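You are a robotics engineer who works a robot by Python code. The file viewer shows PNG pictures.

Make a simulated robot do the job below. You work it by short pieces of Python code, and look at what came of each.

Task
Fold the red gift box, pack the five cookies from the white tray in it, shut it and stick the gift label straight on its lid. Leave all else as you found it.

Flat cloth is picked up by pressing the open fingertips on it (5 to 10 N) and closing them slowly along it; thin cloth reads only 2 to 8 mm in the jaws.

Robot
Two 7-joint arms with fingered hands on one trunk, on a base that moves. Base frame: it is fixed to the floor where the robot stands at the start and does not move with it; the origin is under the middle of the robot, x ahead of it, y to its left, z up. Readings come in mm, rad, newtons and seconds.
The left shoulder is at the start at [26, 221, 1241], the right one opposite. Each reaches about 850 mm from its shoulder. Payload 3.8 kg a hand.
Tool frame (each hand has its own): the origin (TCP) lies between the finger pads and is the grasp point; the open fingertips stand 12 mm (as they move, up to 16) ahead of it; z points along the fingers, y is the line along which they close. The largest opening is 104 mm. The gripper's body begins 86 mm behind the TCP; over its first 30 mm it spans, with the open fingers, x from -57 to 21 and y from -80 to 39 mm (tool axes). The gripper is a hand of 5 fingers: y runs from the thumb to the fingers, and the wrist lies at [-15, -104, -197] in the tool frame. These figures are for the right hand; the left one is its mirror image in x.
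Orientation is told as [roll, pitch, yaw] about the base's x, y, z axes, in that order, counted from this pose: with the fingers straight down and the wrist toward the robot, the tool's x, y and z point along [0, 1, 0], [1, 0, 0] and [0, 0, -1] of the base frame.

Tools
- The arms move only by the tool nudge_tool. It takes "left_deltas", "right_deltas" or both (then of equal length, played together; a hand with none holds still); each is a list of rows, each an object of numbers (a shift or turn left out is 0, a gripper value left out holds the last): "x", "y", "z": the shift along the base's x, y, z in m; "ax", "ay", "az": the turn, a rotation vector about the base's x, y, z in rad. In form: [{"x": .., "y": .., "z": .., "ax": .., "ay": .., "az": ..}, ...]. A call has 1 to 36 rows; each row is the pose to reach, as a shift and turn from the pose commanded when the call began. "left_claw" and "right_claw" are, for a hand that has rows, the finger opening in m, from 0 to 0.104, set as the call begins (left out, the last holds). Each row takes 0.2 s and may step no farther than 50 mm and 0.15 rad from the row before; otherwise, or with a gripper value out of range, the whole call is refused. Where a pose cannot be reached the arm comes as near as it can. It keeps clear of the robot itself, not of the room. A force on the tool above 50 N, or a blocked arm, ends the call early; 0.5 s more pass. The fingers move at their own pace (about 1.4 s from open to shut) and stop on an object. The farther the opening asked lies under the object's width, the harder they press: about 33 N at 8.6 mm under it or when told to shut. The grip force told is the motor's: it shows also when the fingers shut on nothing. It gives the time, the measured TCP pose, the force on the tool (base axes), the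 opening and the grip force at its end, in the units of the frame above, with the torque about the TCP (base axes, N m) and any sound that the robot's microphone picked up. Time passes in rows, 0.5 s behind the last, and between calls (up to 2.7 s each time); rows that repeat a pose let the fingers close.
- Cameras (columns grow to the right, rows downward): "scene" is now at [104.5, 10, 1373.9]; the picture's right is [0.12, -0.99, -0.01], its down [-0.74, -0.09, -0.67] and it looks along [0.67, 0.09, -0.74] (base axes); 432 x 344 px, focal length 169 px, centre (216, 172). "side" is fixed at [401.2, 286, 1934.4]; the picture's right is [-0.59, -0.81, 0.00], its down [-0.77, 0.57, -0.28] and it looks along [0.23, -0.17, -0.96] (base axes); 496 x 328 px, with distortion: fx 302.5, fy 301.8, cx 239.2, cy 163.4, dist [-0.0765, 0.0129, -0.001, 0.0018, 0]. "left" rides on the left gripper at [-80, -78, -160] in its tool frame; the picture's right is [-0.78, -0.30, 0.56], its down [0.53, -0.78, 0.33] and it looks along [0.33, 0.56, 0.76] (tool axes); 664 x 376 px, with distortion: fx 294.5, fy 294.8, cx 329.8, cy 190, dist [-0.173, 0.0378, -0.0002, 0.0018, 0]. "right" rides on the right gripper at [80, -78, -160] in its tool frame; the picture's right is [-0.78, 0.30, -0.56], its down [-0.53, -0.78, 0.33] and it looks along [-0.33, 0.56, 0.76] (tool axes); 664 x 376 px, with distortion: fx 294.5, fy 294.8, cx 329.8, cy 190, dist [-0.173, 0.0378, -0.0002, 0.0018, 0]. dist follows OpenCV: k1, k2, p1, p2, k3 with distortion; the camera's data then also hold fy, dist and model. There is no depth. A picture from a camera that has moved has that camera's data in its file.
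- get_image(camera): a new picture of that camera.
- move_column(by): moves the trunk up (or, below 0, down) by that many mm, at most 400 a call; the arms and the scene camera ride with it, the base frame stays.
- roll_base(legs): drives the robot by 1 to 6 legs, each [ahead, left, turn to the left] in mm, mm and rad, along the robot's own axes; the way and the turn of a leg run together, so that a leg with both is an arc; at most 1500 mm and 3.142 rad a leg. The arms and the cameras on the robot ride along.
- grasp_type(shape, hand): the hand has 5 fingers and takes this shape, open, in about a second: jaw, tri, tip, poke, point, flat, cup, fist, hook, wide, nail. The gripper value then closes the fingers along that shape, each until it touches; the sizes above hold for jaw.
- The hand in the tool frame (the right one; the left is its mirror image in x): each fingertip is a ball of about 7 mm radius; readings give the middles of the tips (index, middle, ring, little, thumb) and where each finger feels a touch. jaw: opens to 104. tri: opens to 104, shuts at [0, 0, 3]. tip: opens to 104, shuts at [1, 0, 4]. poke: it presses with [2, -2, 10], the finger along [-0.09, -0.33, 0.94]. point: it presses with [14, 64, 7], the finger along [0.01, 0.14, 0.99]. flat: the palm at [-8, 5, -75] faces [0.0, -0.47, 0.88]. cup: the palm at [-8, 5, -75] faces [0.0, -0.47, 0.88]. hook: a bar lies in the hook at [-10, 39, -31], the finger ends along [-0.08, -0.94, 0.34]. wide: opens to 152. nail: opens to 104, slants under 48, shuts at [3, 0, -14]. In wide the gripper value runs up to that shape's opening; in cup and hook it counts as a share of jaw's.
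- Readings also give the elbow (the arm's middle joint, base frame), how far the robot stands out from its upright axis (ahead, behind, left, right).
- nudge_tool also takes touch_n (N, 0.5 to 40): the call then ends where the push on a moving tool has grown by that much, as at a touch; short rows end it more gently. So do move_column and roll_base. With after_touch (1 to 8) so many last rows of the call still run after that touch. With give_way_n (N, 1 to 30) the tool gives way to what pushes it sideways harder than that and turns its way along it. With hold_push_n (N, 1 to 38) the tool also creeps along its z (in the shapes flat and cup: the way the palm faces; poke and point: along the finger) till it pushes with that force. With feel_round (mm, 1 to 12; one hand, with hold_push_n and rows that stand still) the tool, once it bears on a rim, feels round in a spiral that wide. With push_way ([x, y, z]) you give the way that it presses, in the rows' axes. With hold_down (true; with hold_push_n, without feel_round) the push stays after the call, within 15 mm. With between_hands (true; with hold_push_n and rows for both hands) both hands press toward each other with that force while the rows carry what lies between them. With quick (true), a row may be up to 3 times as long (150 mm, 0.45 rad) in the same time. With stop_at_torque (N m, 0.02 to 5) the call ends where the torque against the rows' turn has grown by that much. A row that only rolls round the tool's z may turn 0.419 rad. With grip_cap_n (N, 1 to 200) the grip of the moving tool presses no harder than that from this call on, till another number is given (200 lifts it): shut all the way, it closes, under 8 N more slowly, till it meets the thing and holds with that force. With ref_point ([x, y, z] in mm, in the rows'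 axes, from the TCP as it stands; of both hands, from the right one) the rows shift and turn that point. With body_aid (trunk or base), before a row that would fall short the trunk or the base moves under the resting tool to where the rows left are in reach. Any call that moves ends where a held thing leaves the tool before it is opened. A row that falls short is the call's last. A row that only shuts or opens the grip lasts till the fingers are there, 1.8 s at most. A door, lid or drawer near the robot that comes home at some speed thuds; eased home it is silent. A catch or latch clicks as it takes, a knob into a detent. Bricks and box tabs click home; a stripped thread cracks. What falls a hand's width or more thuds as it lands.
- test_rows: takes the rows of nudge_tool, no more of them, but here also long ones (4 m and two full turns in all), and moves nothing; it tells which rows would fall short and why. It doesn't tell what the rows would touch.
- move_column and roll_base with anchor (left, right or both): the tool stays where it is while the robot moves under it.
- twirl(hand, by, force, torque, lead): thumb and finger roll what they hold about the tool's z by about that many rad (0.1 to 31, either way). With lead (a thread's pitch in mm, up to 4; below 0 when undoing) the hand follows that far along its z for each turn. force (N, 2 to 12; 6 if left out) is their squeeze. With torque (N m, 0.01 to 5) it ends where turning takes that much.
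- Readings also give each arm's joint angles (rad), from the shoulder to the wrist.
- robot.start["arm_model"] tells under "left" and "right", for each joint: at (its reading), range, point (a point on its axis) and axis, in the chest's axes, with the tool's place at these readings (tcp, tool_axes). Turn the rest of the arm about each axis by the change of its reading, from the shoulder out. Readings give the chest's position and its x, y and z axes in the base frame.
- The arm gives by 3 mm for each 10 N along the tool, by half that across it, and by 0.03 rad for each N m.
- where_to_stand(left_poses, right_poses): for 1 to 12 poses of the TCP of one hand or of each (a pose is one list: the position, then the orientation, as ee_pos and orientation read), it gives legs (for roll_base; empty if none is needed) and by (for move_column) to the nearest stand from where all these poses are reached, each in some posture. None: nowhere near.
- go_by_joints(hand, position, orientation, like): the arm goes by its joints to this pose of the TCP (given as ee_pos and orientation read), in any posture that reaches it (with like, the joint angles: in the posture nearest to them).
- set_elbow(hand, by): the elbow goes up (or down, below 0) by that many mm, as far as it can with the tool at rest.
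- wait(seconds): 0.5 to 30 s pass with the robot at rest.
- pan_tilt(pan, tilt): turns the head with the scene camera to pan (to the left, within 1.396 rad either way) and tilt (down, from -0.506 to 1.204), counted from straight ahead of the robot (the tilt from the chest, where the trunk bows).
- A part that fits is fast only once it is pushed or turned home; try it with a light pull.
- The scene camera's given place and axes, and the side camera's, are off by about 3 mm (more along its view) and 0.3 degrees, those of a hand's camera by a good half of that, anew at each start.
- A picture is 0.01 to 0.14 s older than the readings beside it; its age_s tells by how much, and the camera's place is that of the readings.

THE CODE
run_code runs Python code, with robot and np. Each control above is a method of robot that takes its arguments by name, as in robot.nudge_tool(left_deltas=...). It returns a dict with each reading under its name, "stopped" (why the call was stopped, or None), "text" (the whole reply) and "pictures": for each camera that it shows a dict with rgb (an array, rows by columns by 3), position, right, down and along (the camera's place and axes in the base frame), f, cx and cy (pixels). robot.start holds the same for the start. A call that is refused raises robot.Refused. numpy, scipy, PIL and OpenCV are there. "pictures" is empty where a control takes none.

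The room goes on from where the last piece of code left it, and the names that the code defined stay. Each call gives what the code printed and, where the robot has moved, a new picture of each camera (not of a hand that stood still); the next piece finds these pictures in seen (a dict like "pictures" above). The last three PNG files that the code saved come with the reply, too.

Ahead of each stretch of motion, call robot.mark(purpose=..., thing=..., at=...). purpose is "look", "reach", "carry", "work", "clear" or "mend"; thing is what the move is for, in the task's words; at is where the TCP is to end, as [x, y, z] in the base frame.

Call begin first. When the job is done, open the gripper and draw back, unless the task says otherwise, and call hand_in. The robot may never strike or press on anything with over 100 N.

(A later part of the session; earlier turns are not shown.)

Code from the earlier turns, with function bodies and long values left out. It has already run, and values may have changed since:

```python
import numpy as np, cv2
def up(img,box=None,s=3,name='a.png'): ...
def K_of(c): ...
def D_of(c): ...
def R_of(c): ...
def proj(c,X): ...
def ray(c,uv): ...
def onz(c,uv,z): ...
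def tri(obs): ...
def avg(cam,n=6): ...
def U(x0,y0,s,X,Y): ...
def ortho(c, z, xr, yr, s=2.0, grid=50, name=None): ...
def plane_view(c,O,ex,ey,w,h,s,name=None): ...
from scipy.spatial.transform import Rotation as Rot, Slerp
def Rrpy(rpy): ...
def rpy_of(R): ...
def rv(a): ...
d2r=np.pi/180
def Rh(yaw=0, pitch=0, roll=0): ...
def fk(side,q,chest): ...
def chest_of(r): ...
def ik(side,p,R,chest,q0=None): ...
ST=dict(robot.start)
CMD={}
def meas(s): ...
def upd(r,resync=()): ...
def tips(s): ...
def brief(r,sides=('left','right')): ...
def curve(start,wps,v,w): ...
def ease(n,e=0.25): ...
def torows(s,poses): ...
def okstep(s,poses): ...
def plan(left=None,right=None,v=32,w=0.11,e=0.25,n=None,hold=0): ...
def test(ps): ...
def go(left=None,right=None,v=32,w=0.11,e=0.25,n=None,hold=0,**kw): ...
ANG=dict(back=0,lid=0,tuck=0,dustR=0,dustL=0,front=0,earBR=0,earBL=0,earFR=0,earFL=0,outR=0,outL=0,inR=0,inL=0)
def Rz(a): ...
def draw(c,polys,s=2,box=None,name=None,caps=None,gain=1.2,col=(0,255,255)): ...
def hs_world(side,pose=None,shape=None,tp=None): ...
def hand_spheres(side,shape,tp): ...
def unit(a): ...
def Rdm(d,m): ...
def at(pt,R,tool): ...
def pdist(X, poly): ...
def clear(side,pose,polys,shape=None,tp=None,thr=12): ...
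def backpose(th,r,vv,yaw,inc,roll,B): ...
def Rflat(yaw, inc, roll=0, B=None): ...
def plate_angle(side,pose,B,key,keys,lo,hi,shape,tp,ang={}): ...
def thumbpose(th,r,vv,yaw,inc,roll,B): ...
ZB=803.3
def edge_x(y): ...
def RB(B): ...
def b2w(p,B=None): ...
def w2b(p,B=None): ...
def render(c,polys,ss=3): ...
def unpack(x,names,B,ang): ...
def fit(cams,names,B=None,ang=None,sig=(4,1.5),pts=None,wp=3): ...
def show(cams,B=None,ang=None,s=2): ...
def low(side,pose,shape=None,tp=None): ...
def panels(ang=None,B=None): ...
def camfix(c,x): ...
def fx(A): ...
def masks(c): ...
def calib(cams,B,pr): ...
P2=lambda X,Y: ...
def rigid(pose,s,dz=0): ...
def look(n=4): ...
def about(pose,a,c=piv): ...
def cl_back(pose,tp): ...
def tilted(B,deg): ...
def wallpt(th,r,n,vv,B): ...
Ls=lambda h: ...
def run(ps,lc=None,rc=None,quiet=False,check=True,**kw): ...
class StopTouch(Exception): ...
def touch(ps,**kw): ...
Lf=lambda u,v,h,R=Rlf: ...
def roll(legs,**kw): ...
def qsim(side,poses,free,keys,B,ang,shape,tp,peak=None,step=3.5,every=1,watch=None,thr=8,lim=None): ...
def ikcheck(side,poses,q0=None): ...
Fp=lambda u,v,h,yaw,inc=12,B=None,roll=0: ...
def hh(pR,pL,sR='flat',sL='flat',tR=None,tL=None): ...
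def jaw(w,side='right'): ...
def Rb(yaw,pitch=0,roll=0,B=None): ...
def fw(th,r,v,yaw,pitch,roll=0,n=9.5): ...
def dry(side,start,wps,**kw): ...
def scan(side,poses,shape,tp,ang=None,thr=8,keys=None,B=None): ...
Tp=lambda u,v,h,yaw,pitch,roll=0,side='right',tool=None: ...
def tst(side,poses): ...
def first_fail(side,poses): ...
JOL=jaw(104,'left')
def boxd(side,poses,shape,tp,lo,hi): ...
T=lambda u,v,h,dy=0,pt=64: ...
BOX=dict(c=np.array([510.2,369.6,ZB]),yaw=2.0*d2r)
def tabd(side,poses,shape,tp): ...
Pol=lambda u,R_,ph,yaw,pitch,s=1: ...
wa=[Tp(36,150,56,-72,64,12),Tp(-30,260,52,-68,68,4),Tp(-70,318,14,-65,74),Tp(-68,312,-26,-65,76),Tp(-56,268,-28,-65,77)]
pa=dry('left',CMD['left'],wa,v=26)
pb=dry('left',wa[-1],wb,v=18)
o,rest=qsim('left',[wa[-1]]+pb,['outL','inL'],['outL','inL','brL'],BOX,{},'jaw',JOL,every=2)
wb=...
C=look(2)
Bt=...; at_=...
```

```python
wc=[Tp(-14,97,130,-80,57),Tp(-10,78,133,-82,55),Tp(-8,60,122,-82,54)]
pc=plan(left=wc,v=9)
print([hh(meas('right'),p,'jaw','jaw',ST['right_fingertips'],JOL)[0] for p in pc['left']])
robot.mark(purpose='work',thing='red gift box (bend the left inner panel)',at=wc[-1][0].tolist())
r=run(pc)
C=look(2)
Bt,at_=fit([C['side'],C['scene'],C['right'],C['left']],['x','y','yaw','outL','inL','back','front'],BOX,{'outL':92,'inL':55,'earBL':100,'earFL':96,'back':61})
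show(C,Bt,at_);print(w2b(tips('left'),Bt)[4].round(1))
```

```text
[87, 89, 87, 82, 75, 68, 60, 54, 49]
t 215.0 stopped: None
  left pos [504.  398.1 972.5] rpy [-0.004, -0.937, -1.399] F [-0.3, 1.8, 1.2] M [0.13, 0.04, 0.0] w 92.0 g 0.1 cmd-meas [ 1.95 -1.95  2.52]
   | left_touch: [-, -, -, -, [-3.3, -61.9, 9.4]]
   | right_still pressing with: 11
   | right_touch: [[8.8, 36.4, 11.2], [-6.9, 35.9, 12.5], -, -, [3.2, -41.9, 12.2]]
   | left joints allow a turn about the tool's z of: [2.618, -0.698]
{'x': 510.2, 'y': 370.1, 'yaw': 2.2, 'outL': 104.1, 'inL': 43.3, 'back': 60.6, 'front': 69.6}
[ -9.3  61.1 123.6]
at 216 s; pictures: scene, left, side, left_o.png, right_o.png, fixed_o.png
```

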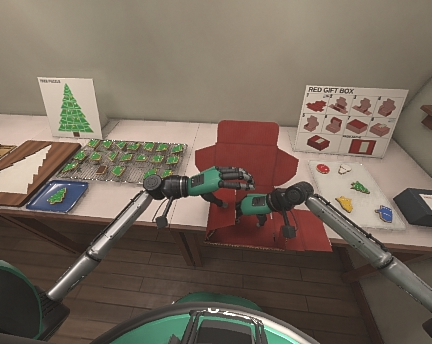

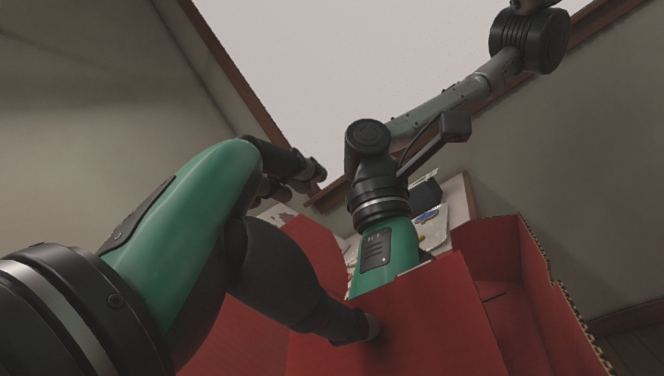

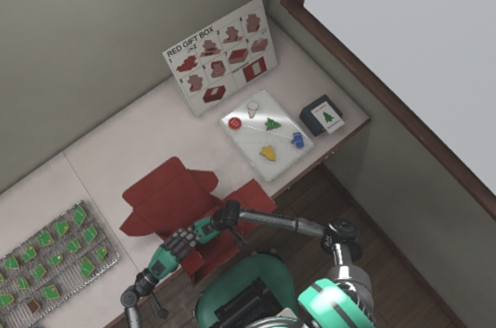

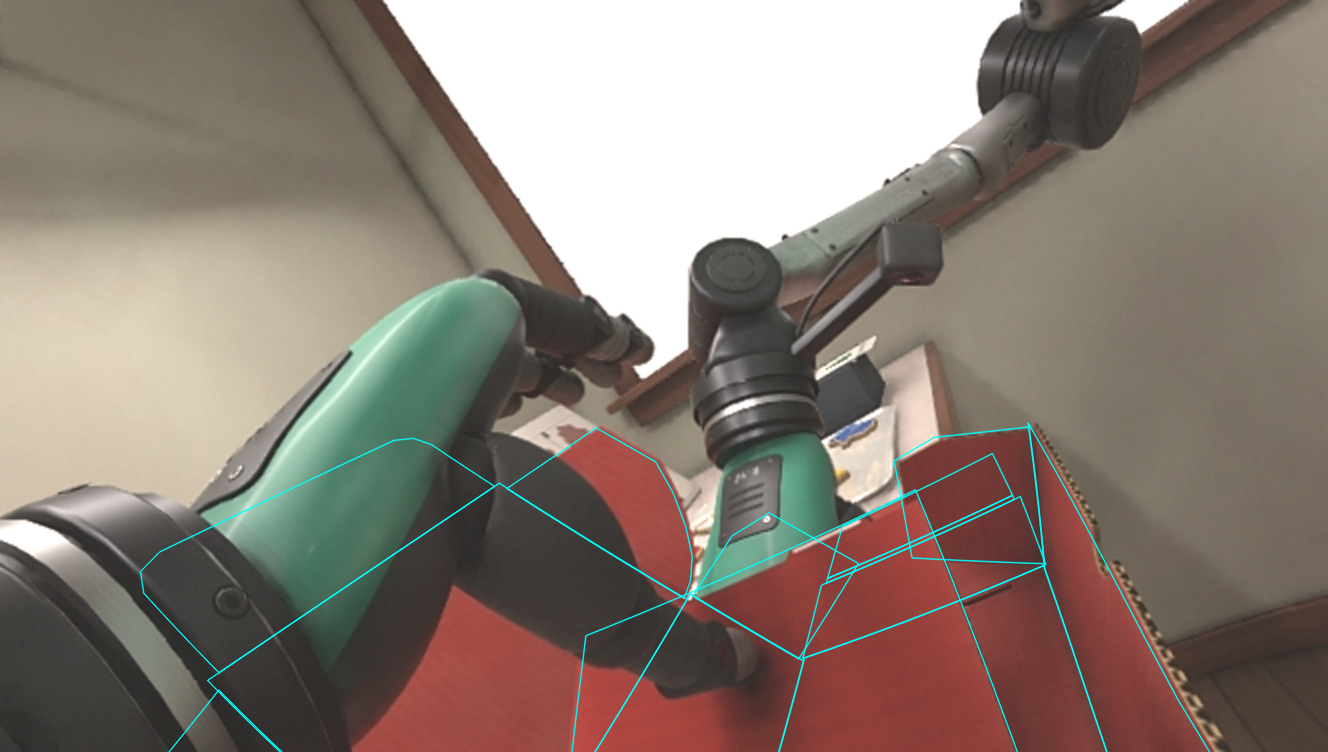

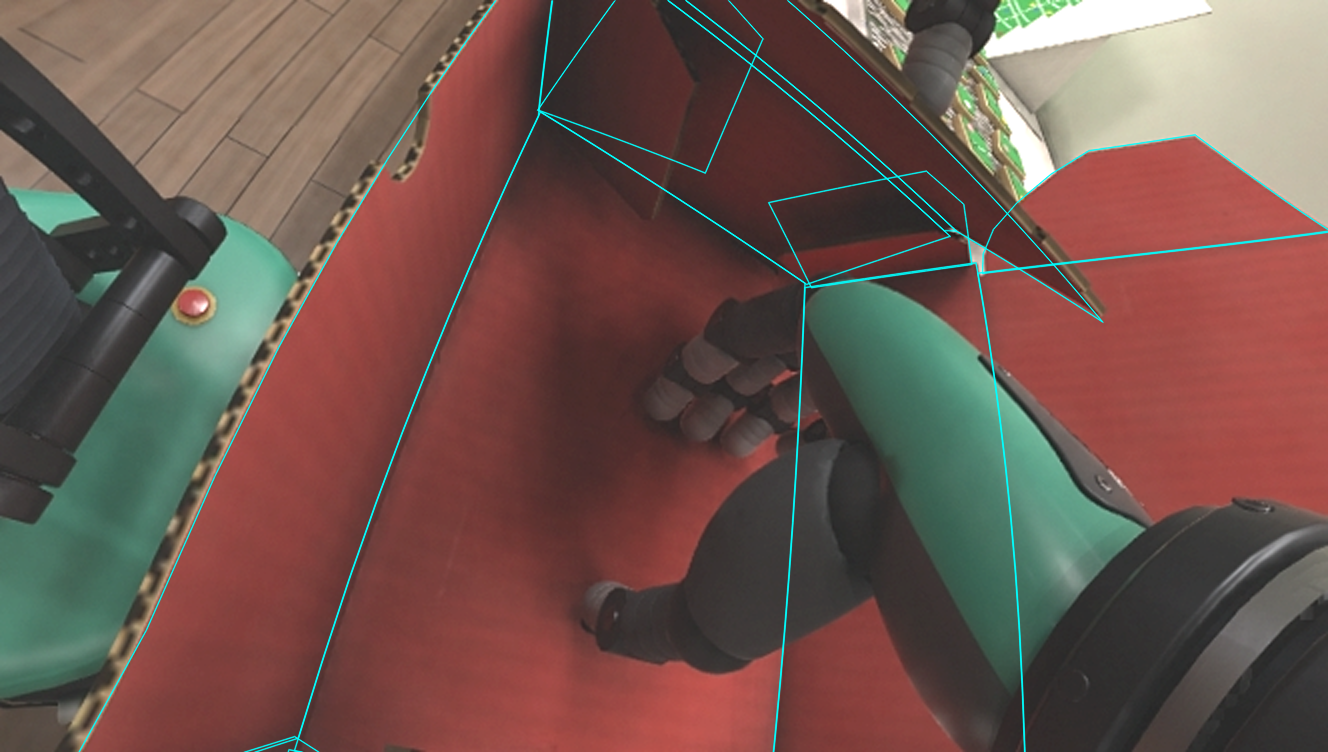

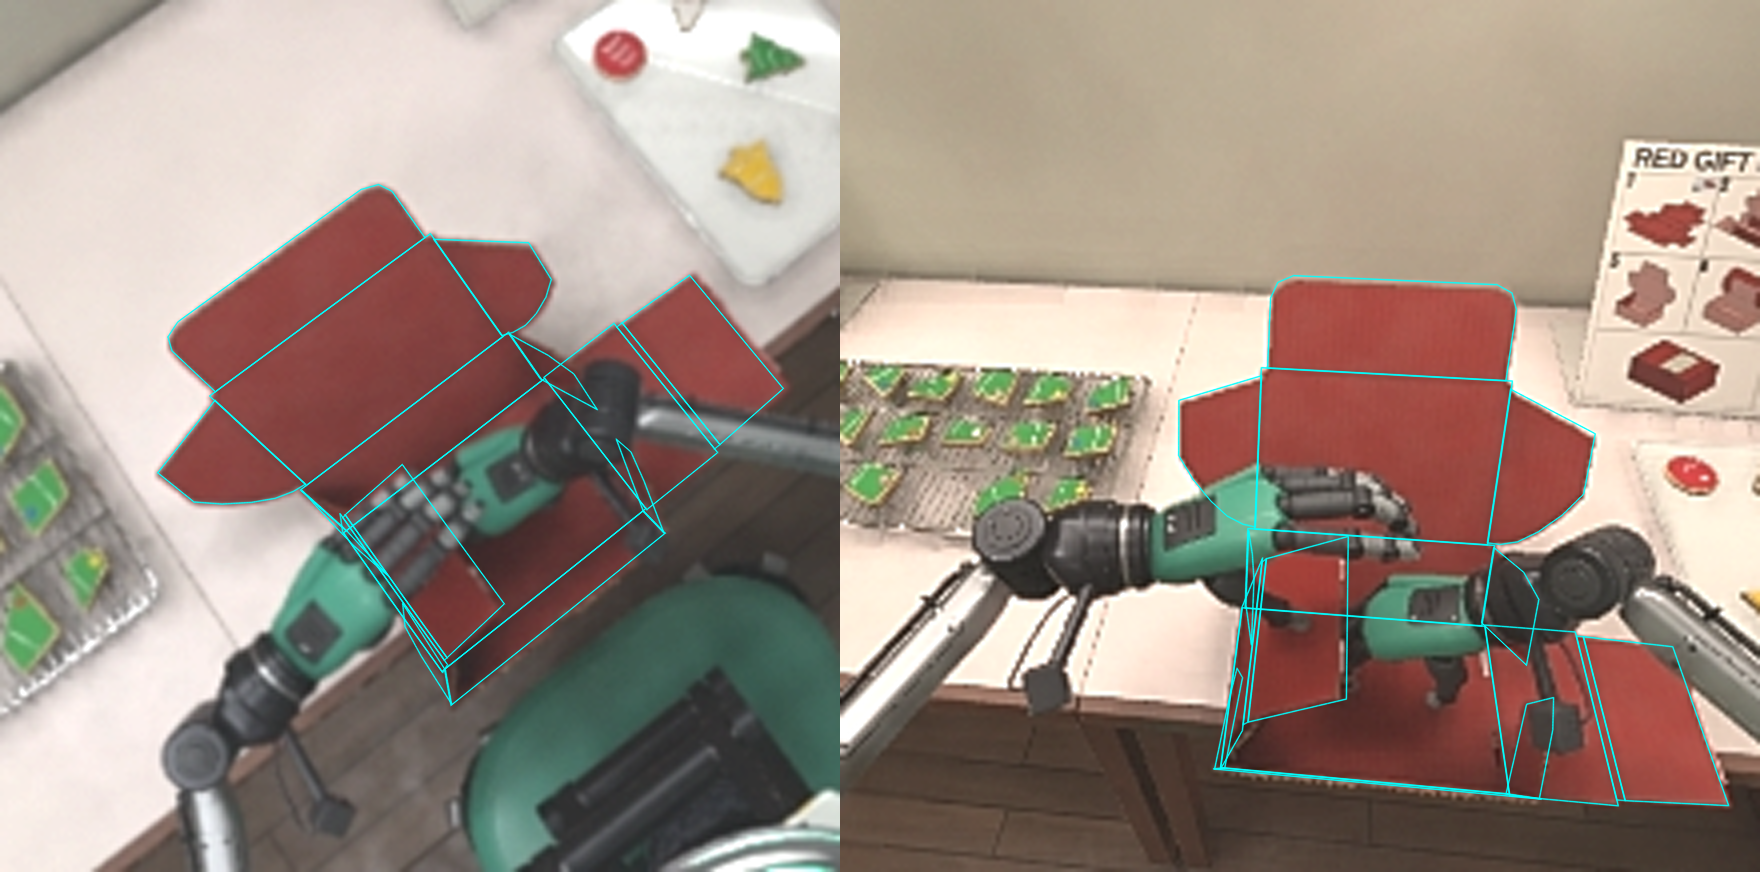

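```python
BOX=dict(c=np.array([510.2,369.8,ZB]),yaw=2.1*d2r);ANG.update(front=71,back=60.5,earFL=78,earBL=74,outL=58,inL=24)
def Rcup(tilt=0,down=0,yaw=0):
    # right hand from the right side, index on top; tilt lowers the finger side, down raises the wrist
    M=np.array([[0,1,0],[0,0,1],[1,0,0.]])
    return Rz(BOX['yaw']+yaw*d2r)@rv([-down*d2r,0,0])@rv([0,tilt*d2r,0])@M
WO=np.array([[6,85,-13],[-11,86,-13],[-28,85,-17],[-43,78,-35],[0,-84,-14.]])
Cp=lambda u,v,h,tilt,down=5,yaw=0,tool=WO[0]:at(b2w([u,v,h]),Rcup(tilt,down,yaw),tool)
CMD['right']=(meas('right')[0]-[0,0,2.5],meas('right')[1])
Lhold=(b2w([0,8,13]),Rb(-80,0))
wL=[Tp(-8,78,150,-82,50),Tp(-6,88,182,-82,36),(b2w([-2,30,165]),Rb(-81,12)),(b2w([0,12,80]),Rb(-80,2)),Lhold]
Rpre=Cp(128,-205,98,14,12,-6)
wR=[(b2w([0,-38,70]),Rb(80,2)),(b2w([2,-95,140]),Rb(76,14,-12)),(b2w([22,-185,140]),Rot.from_matrix(Rcup(0,35,-6)).as_matrix()@rv([0,0,0.5])),Rpre]
pr=plan(right=wR,v=24,n=22)['right'];pl_=plan(left=wL,v=22,n=22)['left']
print(tst('right',pr),tst('left',pl_))
print([hh(a,b,'jaw','jaw',jaw(60),JOL if i<8 else jaw(60,'left'))[0] for i,(a,b) in enumerate(zip(pr,pl_))])
scan('right',pr,'jaw',jaw(60));scan('left',pl_[6:],'jaw',jaw(60,'left'))
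scan('right',[Rpre],'wide',WO,thr=25);print(low('right',Rpre,'wide',WO),Rpre[0])
ikcheck('right',wR+[Cp(142,-100,84,14),Cp(87,-100,80,12),Cp(87,-98,84,4)])
print(np.round(Rot.from_matrix(wR[2][1]).as_matrix(),2))
```

```text
ok ok
[54, 60, 63, 64, 60, 52, 50, 46, 58, 65, 69, 76, 83, 85, 89, 97, 108, 120, 130, 136, 140, 144]
   right 0 {'base': (7.8, 24)}
   left 14 {'base': (8.0, 24)}
   left 15 {'base': (1.5, 24)}
(np.float64(51.9), 54, np.float64(105.1)) [562.97 191.08 913.02]
[(0.0, 0.57, 3), (0.0, 0.35, 3), (0.0, 0.36, 3), (0.0, 0.75, 6), (0.0, 0.84, 6), (0.0, 0.71, 3), (0.0, 0.78, 3)]
[[ 0.51  0.86  0.06]
 [ 0.47 -0.33  0.82]
 [ 0.72 -0.39 -0.57]]
at 218 s; pictures: scene, side
```

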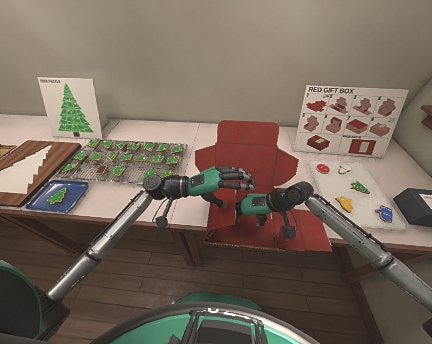

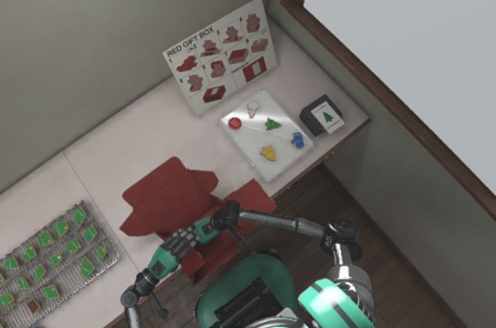

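```python
p1=plan(left=wL[:2],v=14,e=0.1)
pr=plan(right=wR,v=24,n=19)['right'];pl_=dry('left',wL[1],[(wL[2][0]+[0,20,8],wL[2][1],10),wL[3],wL[4]],v=22,n=19)
d=[hh(a,b,'jaw','jaw',jaw(60),JOL if i<2 else jaw(60,'left'))[0] for i,(a,b) in enumerate(zip(pr,pl_))];print(d)
scan('left',pl_[:-3],'jaw',jaw(70,'left'))
if min(d)>25:
    robot.mark(purpose='reach',thing='red gift box (base and walls, to hold them)',at=Lhold[0].tolist())
    r=run(p1,quiet=True)
    r=run({'left':pl_,'right':pr},lc=60)
    r=run({'left':[CMD['left']]*4},hold_push_n=10,hold_down=True)
    r=robot.grasp_type(shape='wide',hand='right');upd(r);print(r['right_fingertips'],r['right_grip_width'])
    C=look(2)
    Bt,at_=fit([C['side'],C['scene'],C['right'],C['left']],['x','y','yaw','outL','inL','back','front','earFR','earBR'],BOX,{})
    show(C,Bt,at_)
```

```text
[74, 68, 69, 54, 39, 31, 39, 47, 50, 54, 58, 60, 67, 80, 95, 110, 122, 133, 142]
t 221.1 stopped: stopped in row 3 (right hand): the held thing left the tool; the commanded pose is now the measured one
  left pos [ 507.1  412.5 1016.7] rpy [-0.005, -0.591, -1.398] F [-0.3, 0.5, 0.0] M [0.0, -0.02, 0.0] w 65.5 g 3.0 cmd-meas [0. 0. 0.]
  right pos [507.7 344.2 824.5] rpy [-0.007, -0.009, 1.436] F [-0.1, 0.0, 0.7] M [0.0, -0.01, -0.01] w 59.4 g 0.0 cmd-meas [0. 0. 0.]
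   | left joints allow a turn about the tool's z of: [2.967, -2.094]
   | right joints allow a turn about the tool's z of: [2.269, -2.094]
   | stopped in row 3 (right hand): the held thing left the tool; the commanded pose is now the measured one
Traceback (most recent call last):
  File "code115", line 8, in <module>
    r=run({'left':pl_,'right':pr},lc=60)
  File "code55", line 18, in run
    if bad: brief(r,list(ps));raise RuntimeError('stopped') if not('touch_n' in kw) else StopTouch()
                              ^^^^^^^^^^^^^^^^^^^^^^^^^^^^^^^^^^^^^^^^^^^^^^^^^^^^^^^^^^^^^^^^^^^^^^
RuntimeError: stopped
at 221 s; pictures: scene, right, left, side
```

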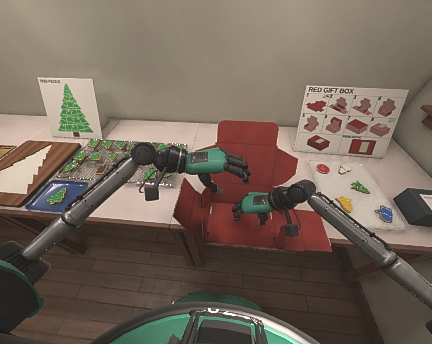

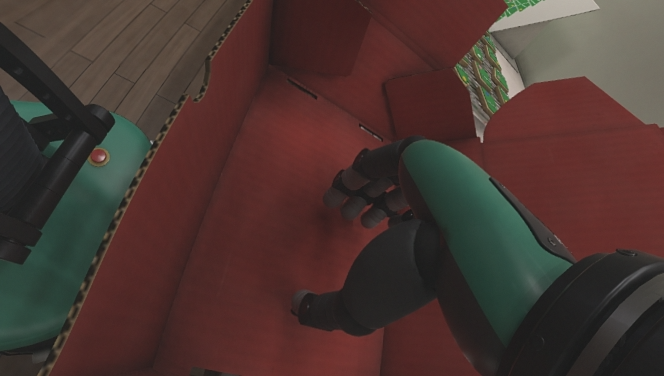

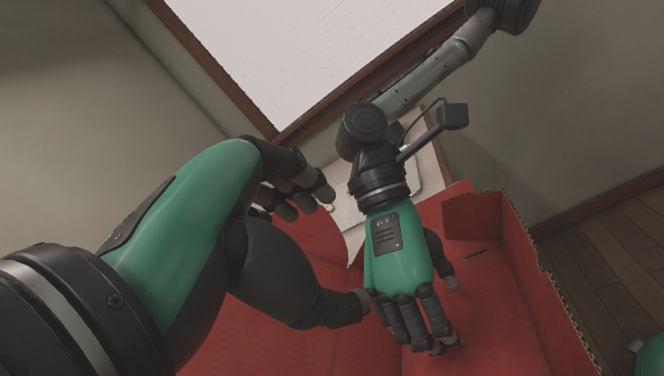

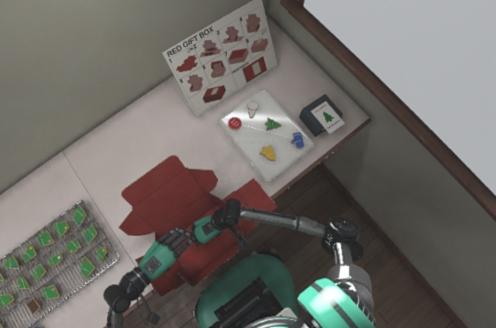

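```python
pr=plan(right=wR,v=24,n=18)['right'];pl_=plan(left=[(wL[2][0]+[0,24,10],wL[2][1],8),wL[3],wL[4]],v=22,n=18)['left']
d=[hh(a,b,'jaw','jaw',jaw(60),jaw(60,'left'))[0] for i,(a,b) in enumerate(zip(pr,pl_))];print(d)
if min(d)>22:
    r=run({'left':pl_,'right':pr},lc=60)
    r=run({'left':[CMD['left']]*4},hold_push_n=10,hold_down=True)
    r=robot.grasp_type(shape='wide',hand='right');upd(r);print(r['right_fingertips'],r['right_grip_width'])
    C=look(2)
    Bt,at_=fit([C['side'],C['scene'],C['right'],C['left']],['x','y','yaw','outL','inL','back','front','earFR','earBR'],BOX,{})
    show(C,Bt,at_)
```

```text
[77, 72, 61, 49, 43, 36, 46, 54, 54, 56, 58, 60, 71, 86, 102, 116, 128, 138]
t 225.9 stopped: None
  left pos [510.1 378.5 816. ] rpy [0.006, -0.004, -1.36] F [-0.3, 0.1, 0.4] M [0.02, 0.01, -0.01] w 60.6 g 0.0 cmd-meas [-0.19 -0.71  0.3 ]
  right pos [530.6 194.2 944.1] rpy [0.733, 0.04, 0.041] F [1.0, 0.0, 0.6] M [-0.01, 0.02, -0.01] w 59.8 g 0.1 cmd-meas [-1.22 -0.42 -0.8 ]
   | left joints allow a turn about the tool's z of: [2.793, -2.094]
   | right joints allow a turn about the tool's z of: [2.618, -3.316]
t 227.3 stopped: None
  left pos [508.7 377.7 815.8] rpy [0.004, -0.007, -1.362] F [-0.2, 0.6, 10.5] M [0.0, 0.0, 0.0] w 59.8 g 0.1 cmd-meas [0. 0. 0.]
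   | left_mean force: [-0.32, 1.11, 8.41]
   | left_still pressing with: 10
   | left_touch: [[-10.0, 39.5, 12.0], [7.9, 35.7, 11.6], -, -, [-4.9, -44.2, 10.7]]
   | right_mean force: [-0.09, -0.23, -0.01]
   | left joints allow a turn about the tool's z of: [2.793, -2.094]
[[6.3, 81.1, -12.9], [-11.4, 79.5, -10.1], [-28.2, 79.8, -13.6], [-44.8, 72.5, -33.6], [0.1, -82.8, -15.2]] 150.2
{'x': 506.1, 'y': 370.9, 'yaw': 1.8, 'outL': 50.3, 'inL': 26.2, 'back': 58.8, 'front': 71.8, 'earFR': 74.7, 'earBR': 73.5}
at 228 s; pictures: scene, right, left, side, left_o.png, right_o.png, fixed_o.png
```

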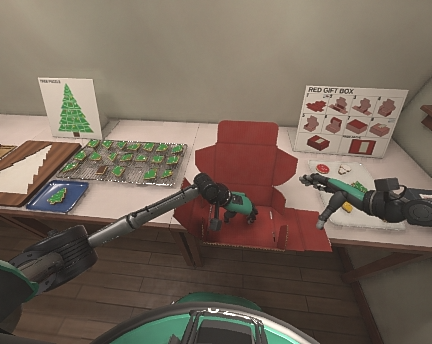

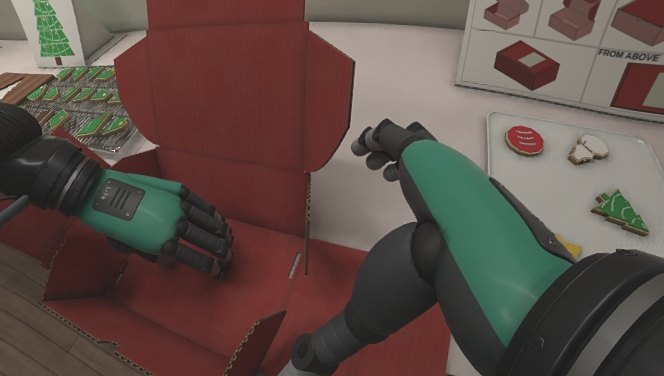

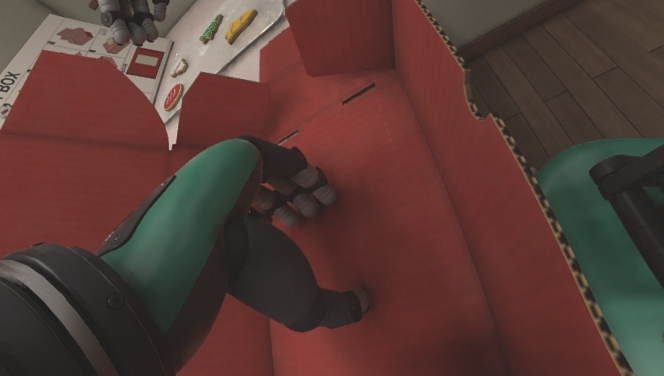

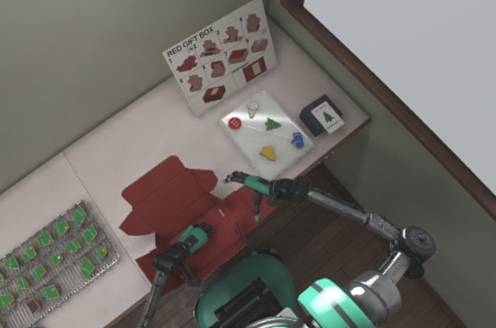

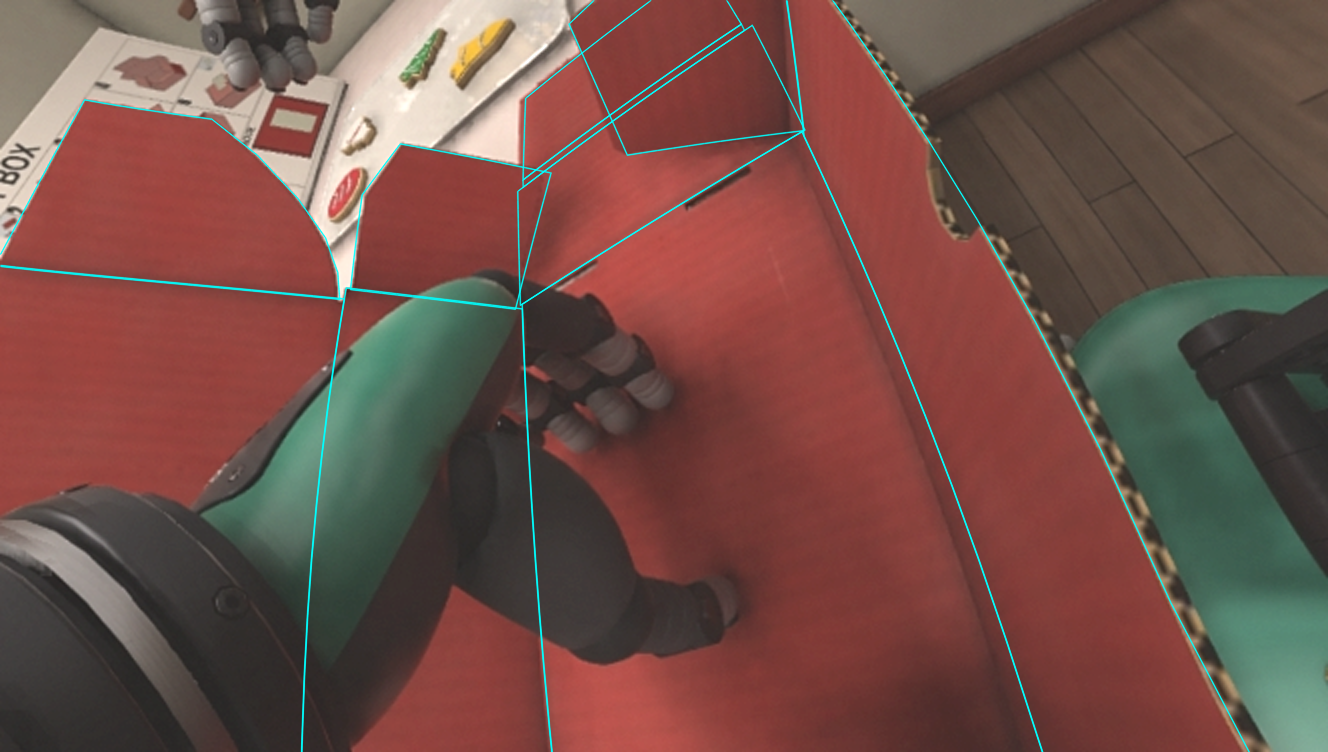

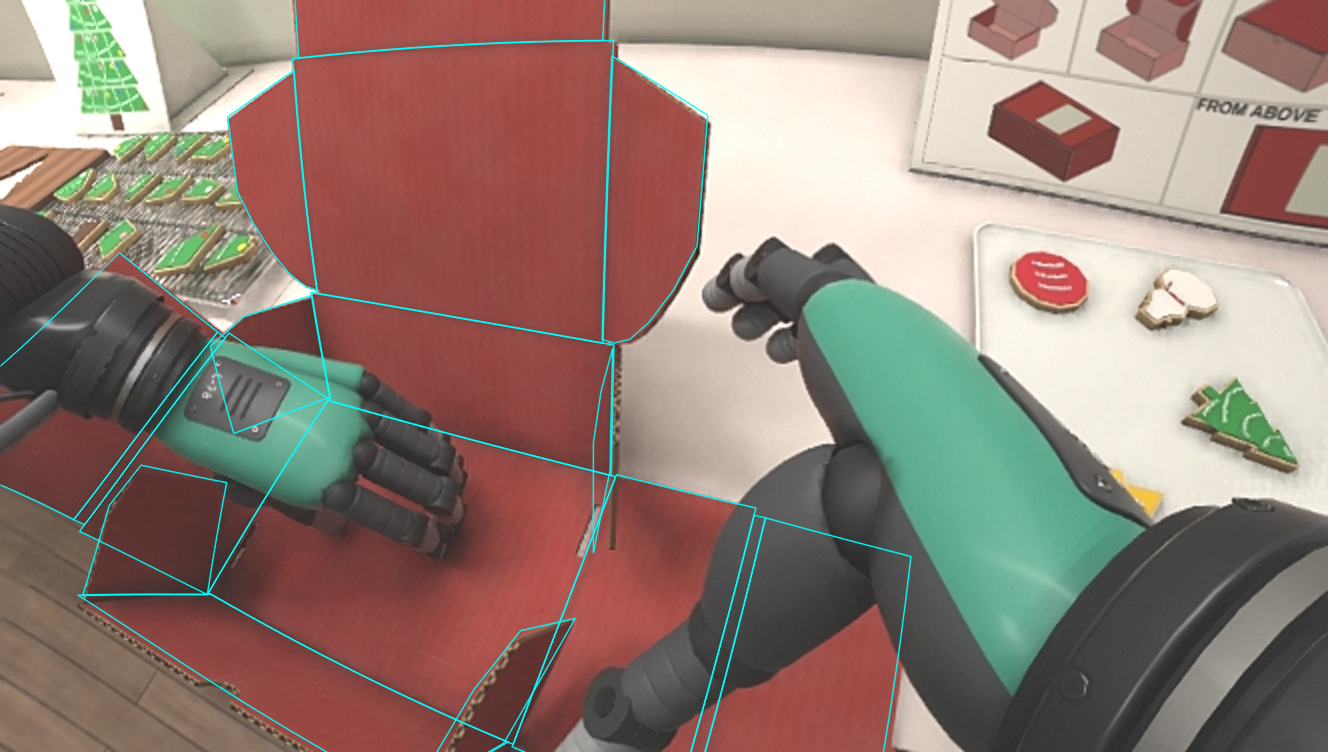

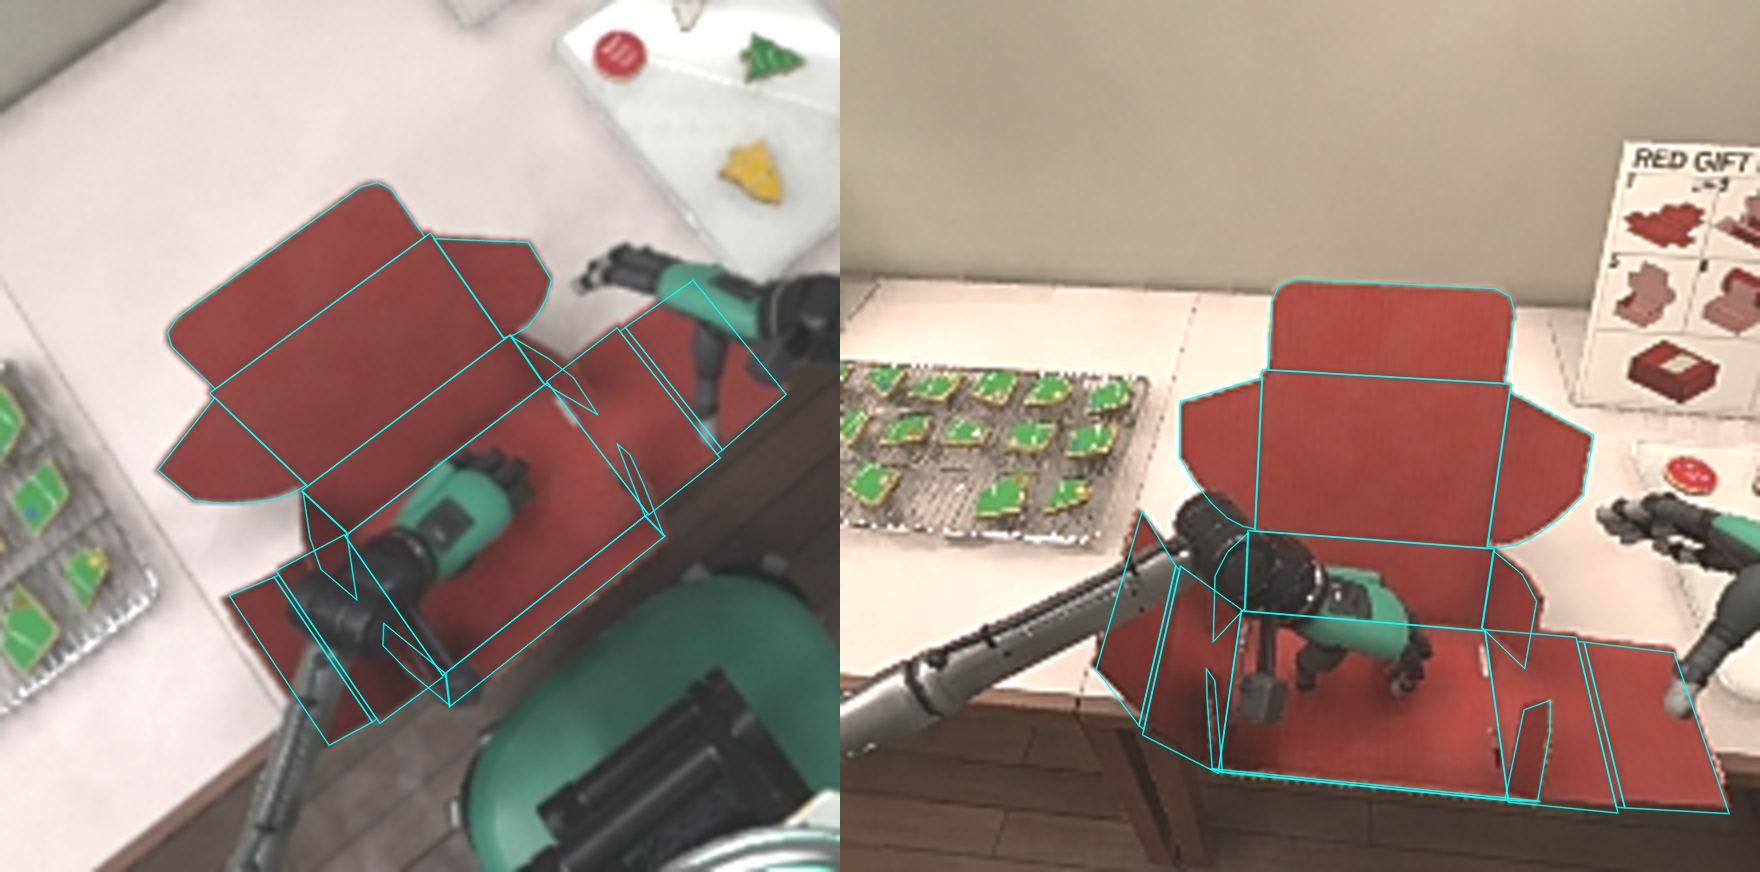

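```python
BOX=dict(c=np.array([509.,370.5,ZB]),yaw=1.9*d2r);ANG.update(front=71.5,back=59.7,earFR=74,earBR=70,outL=50,inL=26)
WO=np.array(ST['right_fingertips']);Cp=lambda u,v,h,tilt,down=5,yaw=0:at(b2w([u,v,h]),Rcup(tilt,down,yaw),WO[0])
wa=[Cp(150,-170,82,14,7,0),Cp(150,-104,78,15,5,3),Cp(125,-100,78,15,5,5),Cp(96,-100,79,14,5,6)]
wb=[Cp(92,-100,85,6,5,6),Cp(105,-100,84,5,5,6)]
pa=plan(right=wa,v=14)['right'];pb=dry('right',wa[-1],wb,v=5)
print(len(pa),len(pb),tst('right',pa+pb),min(low('right',p,'wide',WO)[0] for p in pa+pb))
o,rest=qsim('right',[CMD['right']]+pa,['back','dustR','lid'],['back','dustR','lid'],BOX,{},'wide',WO,every=1)
for p in [wa[-1]]+wb:
    print(w2b(p[0]+WO@p[1].T).round(1)[[0,2,4]].tolist(),clear('right',p,{k:v for k,v in panels({'back':90}).items()},'wide',WO,thr=10))
print(w2b(panels()['earFR']).round(1),clear('left',meas('left'),panels({'back':92,'front':88}),'jaw',ST['left_fingertips'],thr=15))
```

```text
18 5 ok 27.1
0 {'back': 60, 'dustR': 36, 'lid': -1} {} low 122
1 {'back': 60, 'dustR': 36, 'lid': 0} {} low 116
2 {'back': 60, 'dustR': 36, 'lid': 0} {} low 108
3 {'back': 60, 'dustR': 36, 'lid': 0} {} low 97
4 {'back': 60, 'dustR': 36, 'lid': 0} {} low 83
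5 {'back': 60, 'dustR': 36, 'lid': 0} {} low 67
6 {'back': 60, 'dustR': 36, 'lid': 0} {} low 54
7 {'back': 60, 'dustR': 36, 'lid': 0} {} low 42
8 {'back': 60, 'dustR': 36, 'lid': 0} {} low 33
9 {'back': 60, 'dustR': 36, 'lid': 0} {} low 31
10 {'back': 60, 'dustR': 36, 'lid': 0} {} low 29
11 {'back': 60, 'dustR': 36, 'lid': 0} {} low 28
12 {'back': 60, 'dustR': 36, 'lid': 0} {} low 27
13 {'back': 60, 'dustR': 36, 'lid': 0} {'dustR': (6, 1)} low 27
14 {'back': 63, 'dustR': 36, 'lid': 1} {'back': (3, 22), 'earBR': (3, 22), 'lid': (1, 8), 'dustR': (1, 8)} low 27
15 {'back': 71, 'dustR': 36, 'lid': 1} {'back': (1, 7), 'earBR': (2, 22), 'lid': (3, 8), 'dustR': (3, 8)} low 27
16 {'back': 78, 'dustR': 36, 'lid': 1} {'back': (1, 7), 'earBR': (2, 38), 'lid': (4, 8), 'dustR': (4, 8)} low 27
17 {'back': 86, 'dustR': 36, 'lid': 1} {'back': (1, 38), 'earBR': (1, 38), 'lid': (7, 7), 'dustR': (6, 1)} low 28
18 {'back': 92, 'dustR': 36, 'lid': 1} {'back': (1, 38), 'earBR': (1, 38), 'dustR': (4, 10)} low 28
[[96.0, -100.0, 79.0], [86.8, -104.6, 46.0], [-63.7, -116.1, 112.7]] {'back': (-1.0, 38), 'earBR': (-1.0, 38), 'lid': (7.8, 7), 'dustR': (6.4, 10)}
[[92.0, -100.0, 85.0], [87.5, -104.2, 51.0], [-70.6, -118.4, 96.1]] {'back': (-0.4, 38), 'earBR': (-0.4, 38), 'lid': (3.7, 8), 'dustR': (3.8, 8), 'earFR': (-0.3, 67)}
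[[105.0, -100.0, 84.0], [101.1, -104.1, 49.9], [-57.8, -118.7, 92.3]] {'dustR': (9.1, 10), 'earFR': (-3.6, 67)}
[[ -78.8 -113.8    3.3]
 [ -11.8 -134.1   25.7]
 [ -31.8 -134.1   85.5]
 [ -58.7 -127.2   90.2]
 [-103.7 -113.8   77.8]] {'base': (0.5, 24), 'back': (11.3, 55), 'lid': (10.0, 55)}
at 228 s; pictures: scene, side
```

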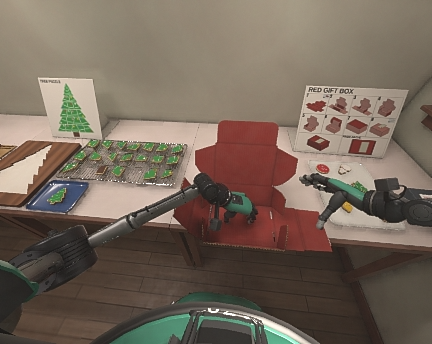

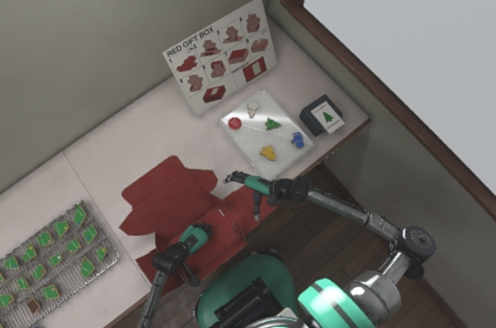

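```python
wa[-1]=Cp(98,-100,79,14,5,6)
robot.mark(purpose='work',thing='red gift box (hold the back wall upright)',at=wa[-1][0].tolist())
r=run(plan(right=wa,v=15))
C=look(2)
Bt,at_=fit([C['side'],C['scene'],C['right'],C['left']],['x','y','yaw','back','lid','front','earFR'],BOX,{'back':87})
show(C,Bt,at_);print(w2b(tips('right'),Bt).round(1),w2b(panels(at_,Bt)['earFR'],Bt).round(1))
```

```text
t 232.1 stopped: None
  right pos [530.9 277.7 894.4] rpy [1.478, 0.24, 0.117] F [0.5, -1.2, 0.3] M [-0.03, -0.04, 0.0] w 152.0 g 0.1 cmd-meas [-2.02 -1.03  0.23]
   | left_still pressing with: 10
   | left_touch: [[-9.6, 37.3, 12.2], [6.6, 34.0, 12.2], -, -, [-3.6, -38.9, 11.2]]
   | right_touch: [[3.2, 73.9, -27.7], -, -, -, -]
   | right joints allow a turn about the tool's z of: [2.793, -1.745]
{'x': 506.8, 'y': 372.4, 'yaw': 1.7, 'back': 79.8, 'lid': -1.0, 'front': 71.3, 'earFR': 73.9}
[[ 104.5 -102.4   79.7]
 [ 100.6 -103.    61.7]
 [  97.2 -108.1   45.9]
 [  88.6 -128.5   33.2]
 [ -57.2 -117.4  112.2]] [[ -78.8 -113.8    3.3]
 [ -12.  -134.2   26. ]
 [ -32.2 -134.2   85.7]
 [ -59.1 -127.3   90.3]
 [-104.  -113.8   77.7]]
at 232 s; pictures: scene, right, left, side, left_o.png, right_o.png, fixed_o.png
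```

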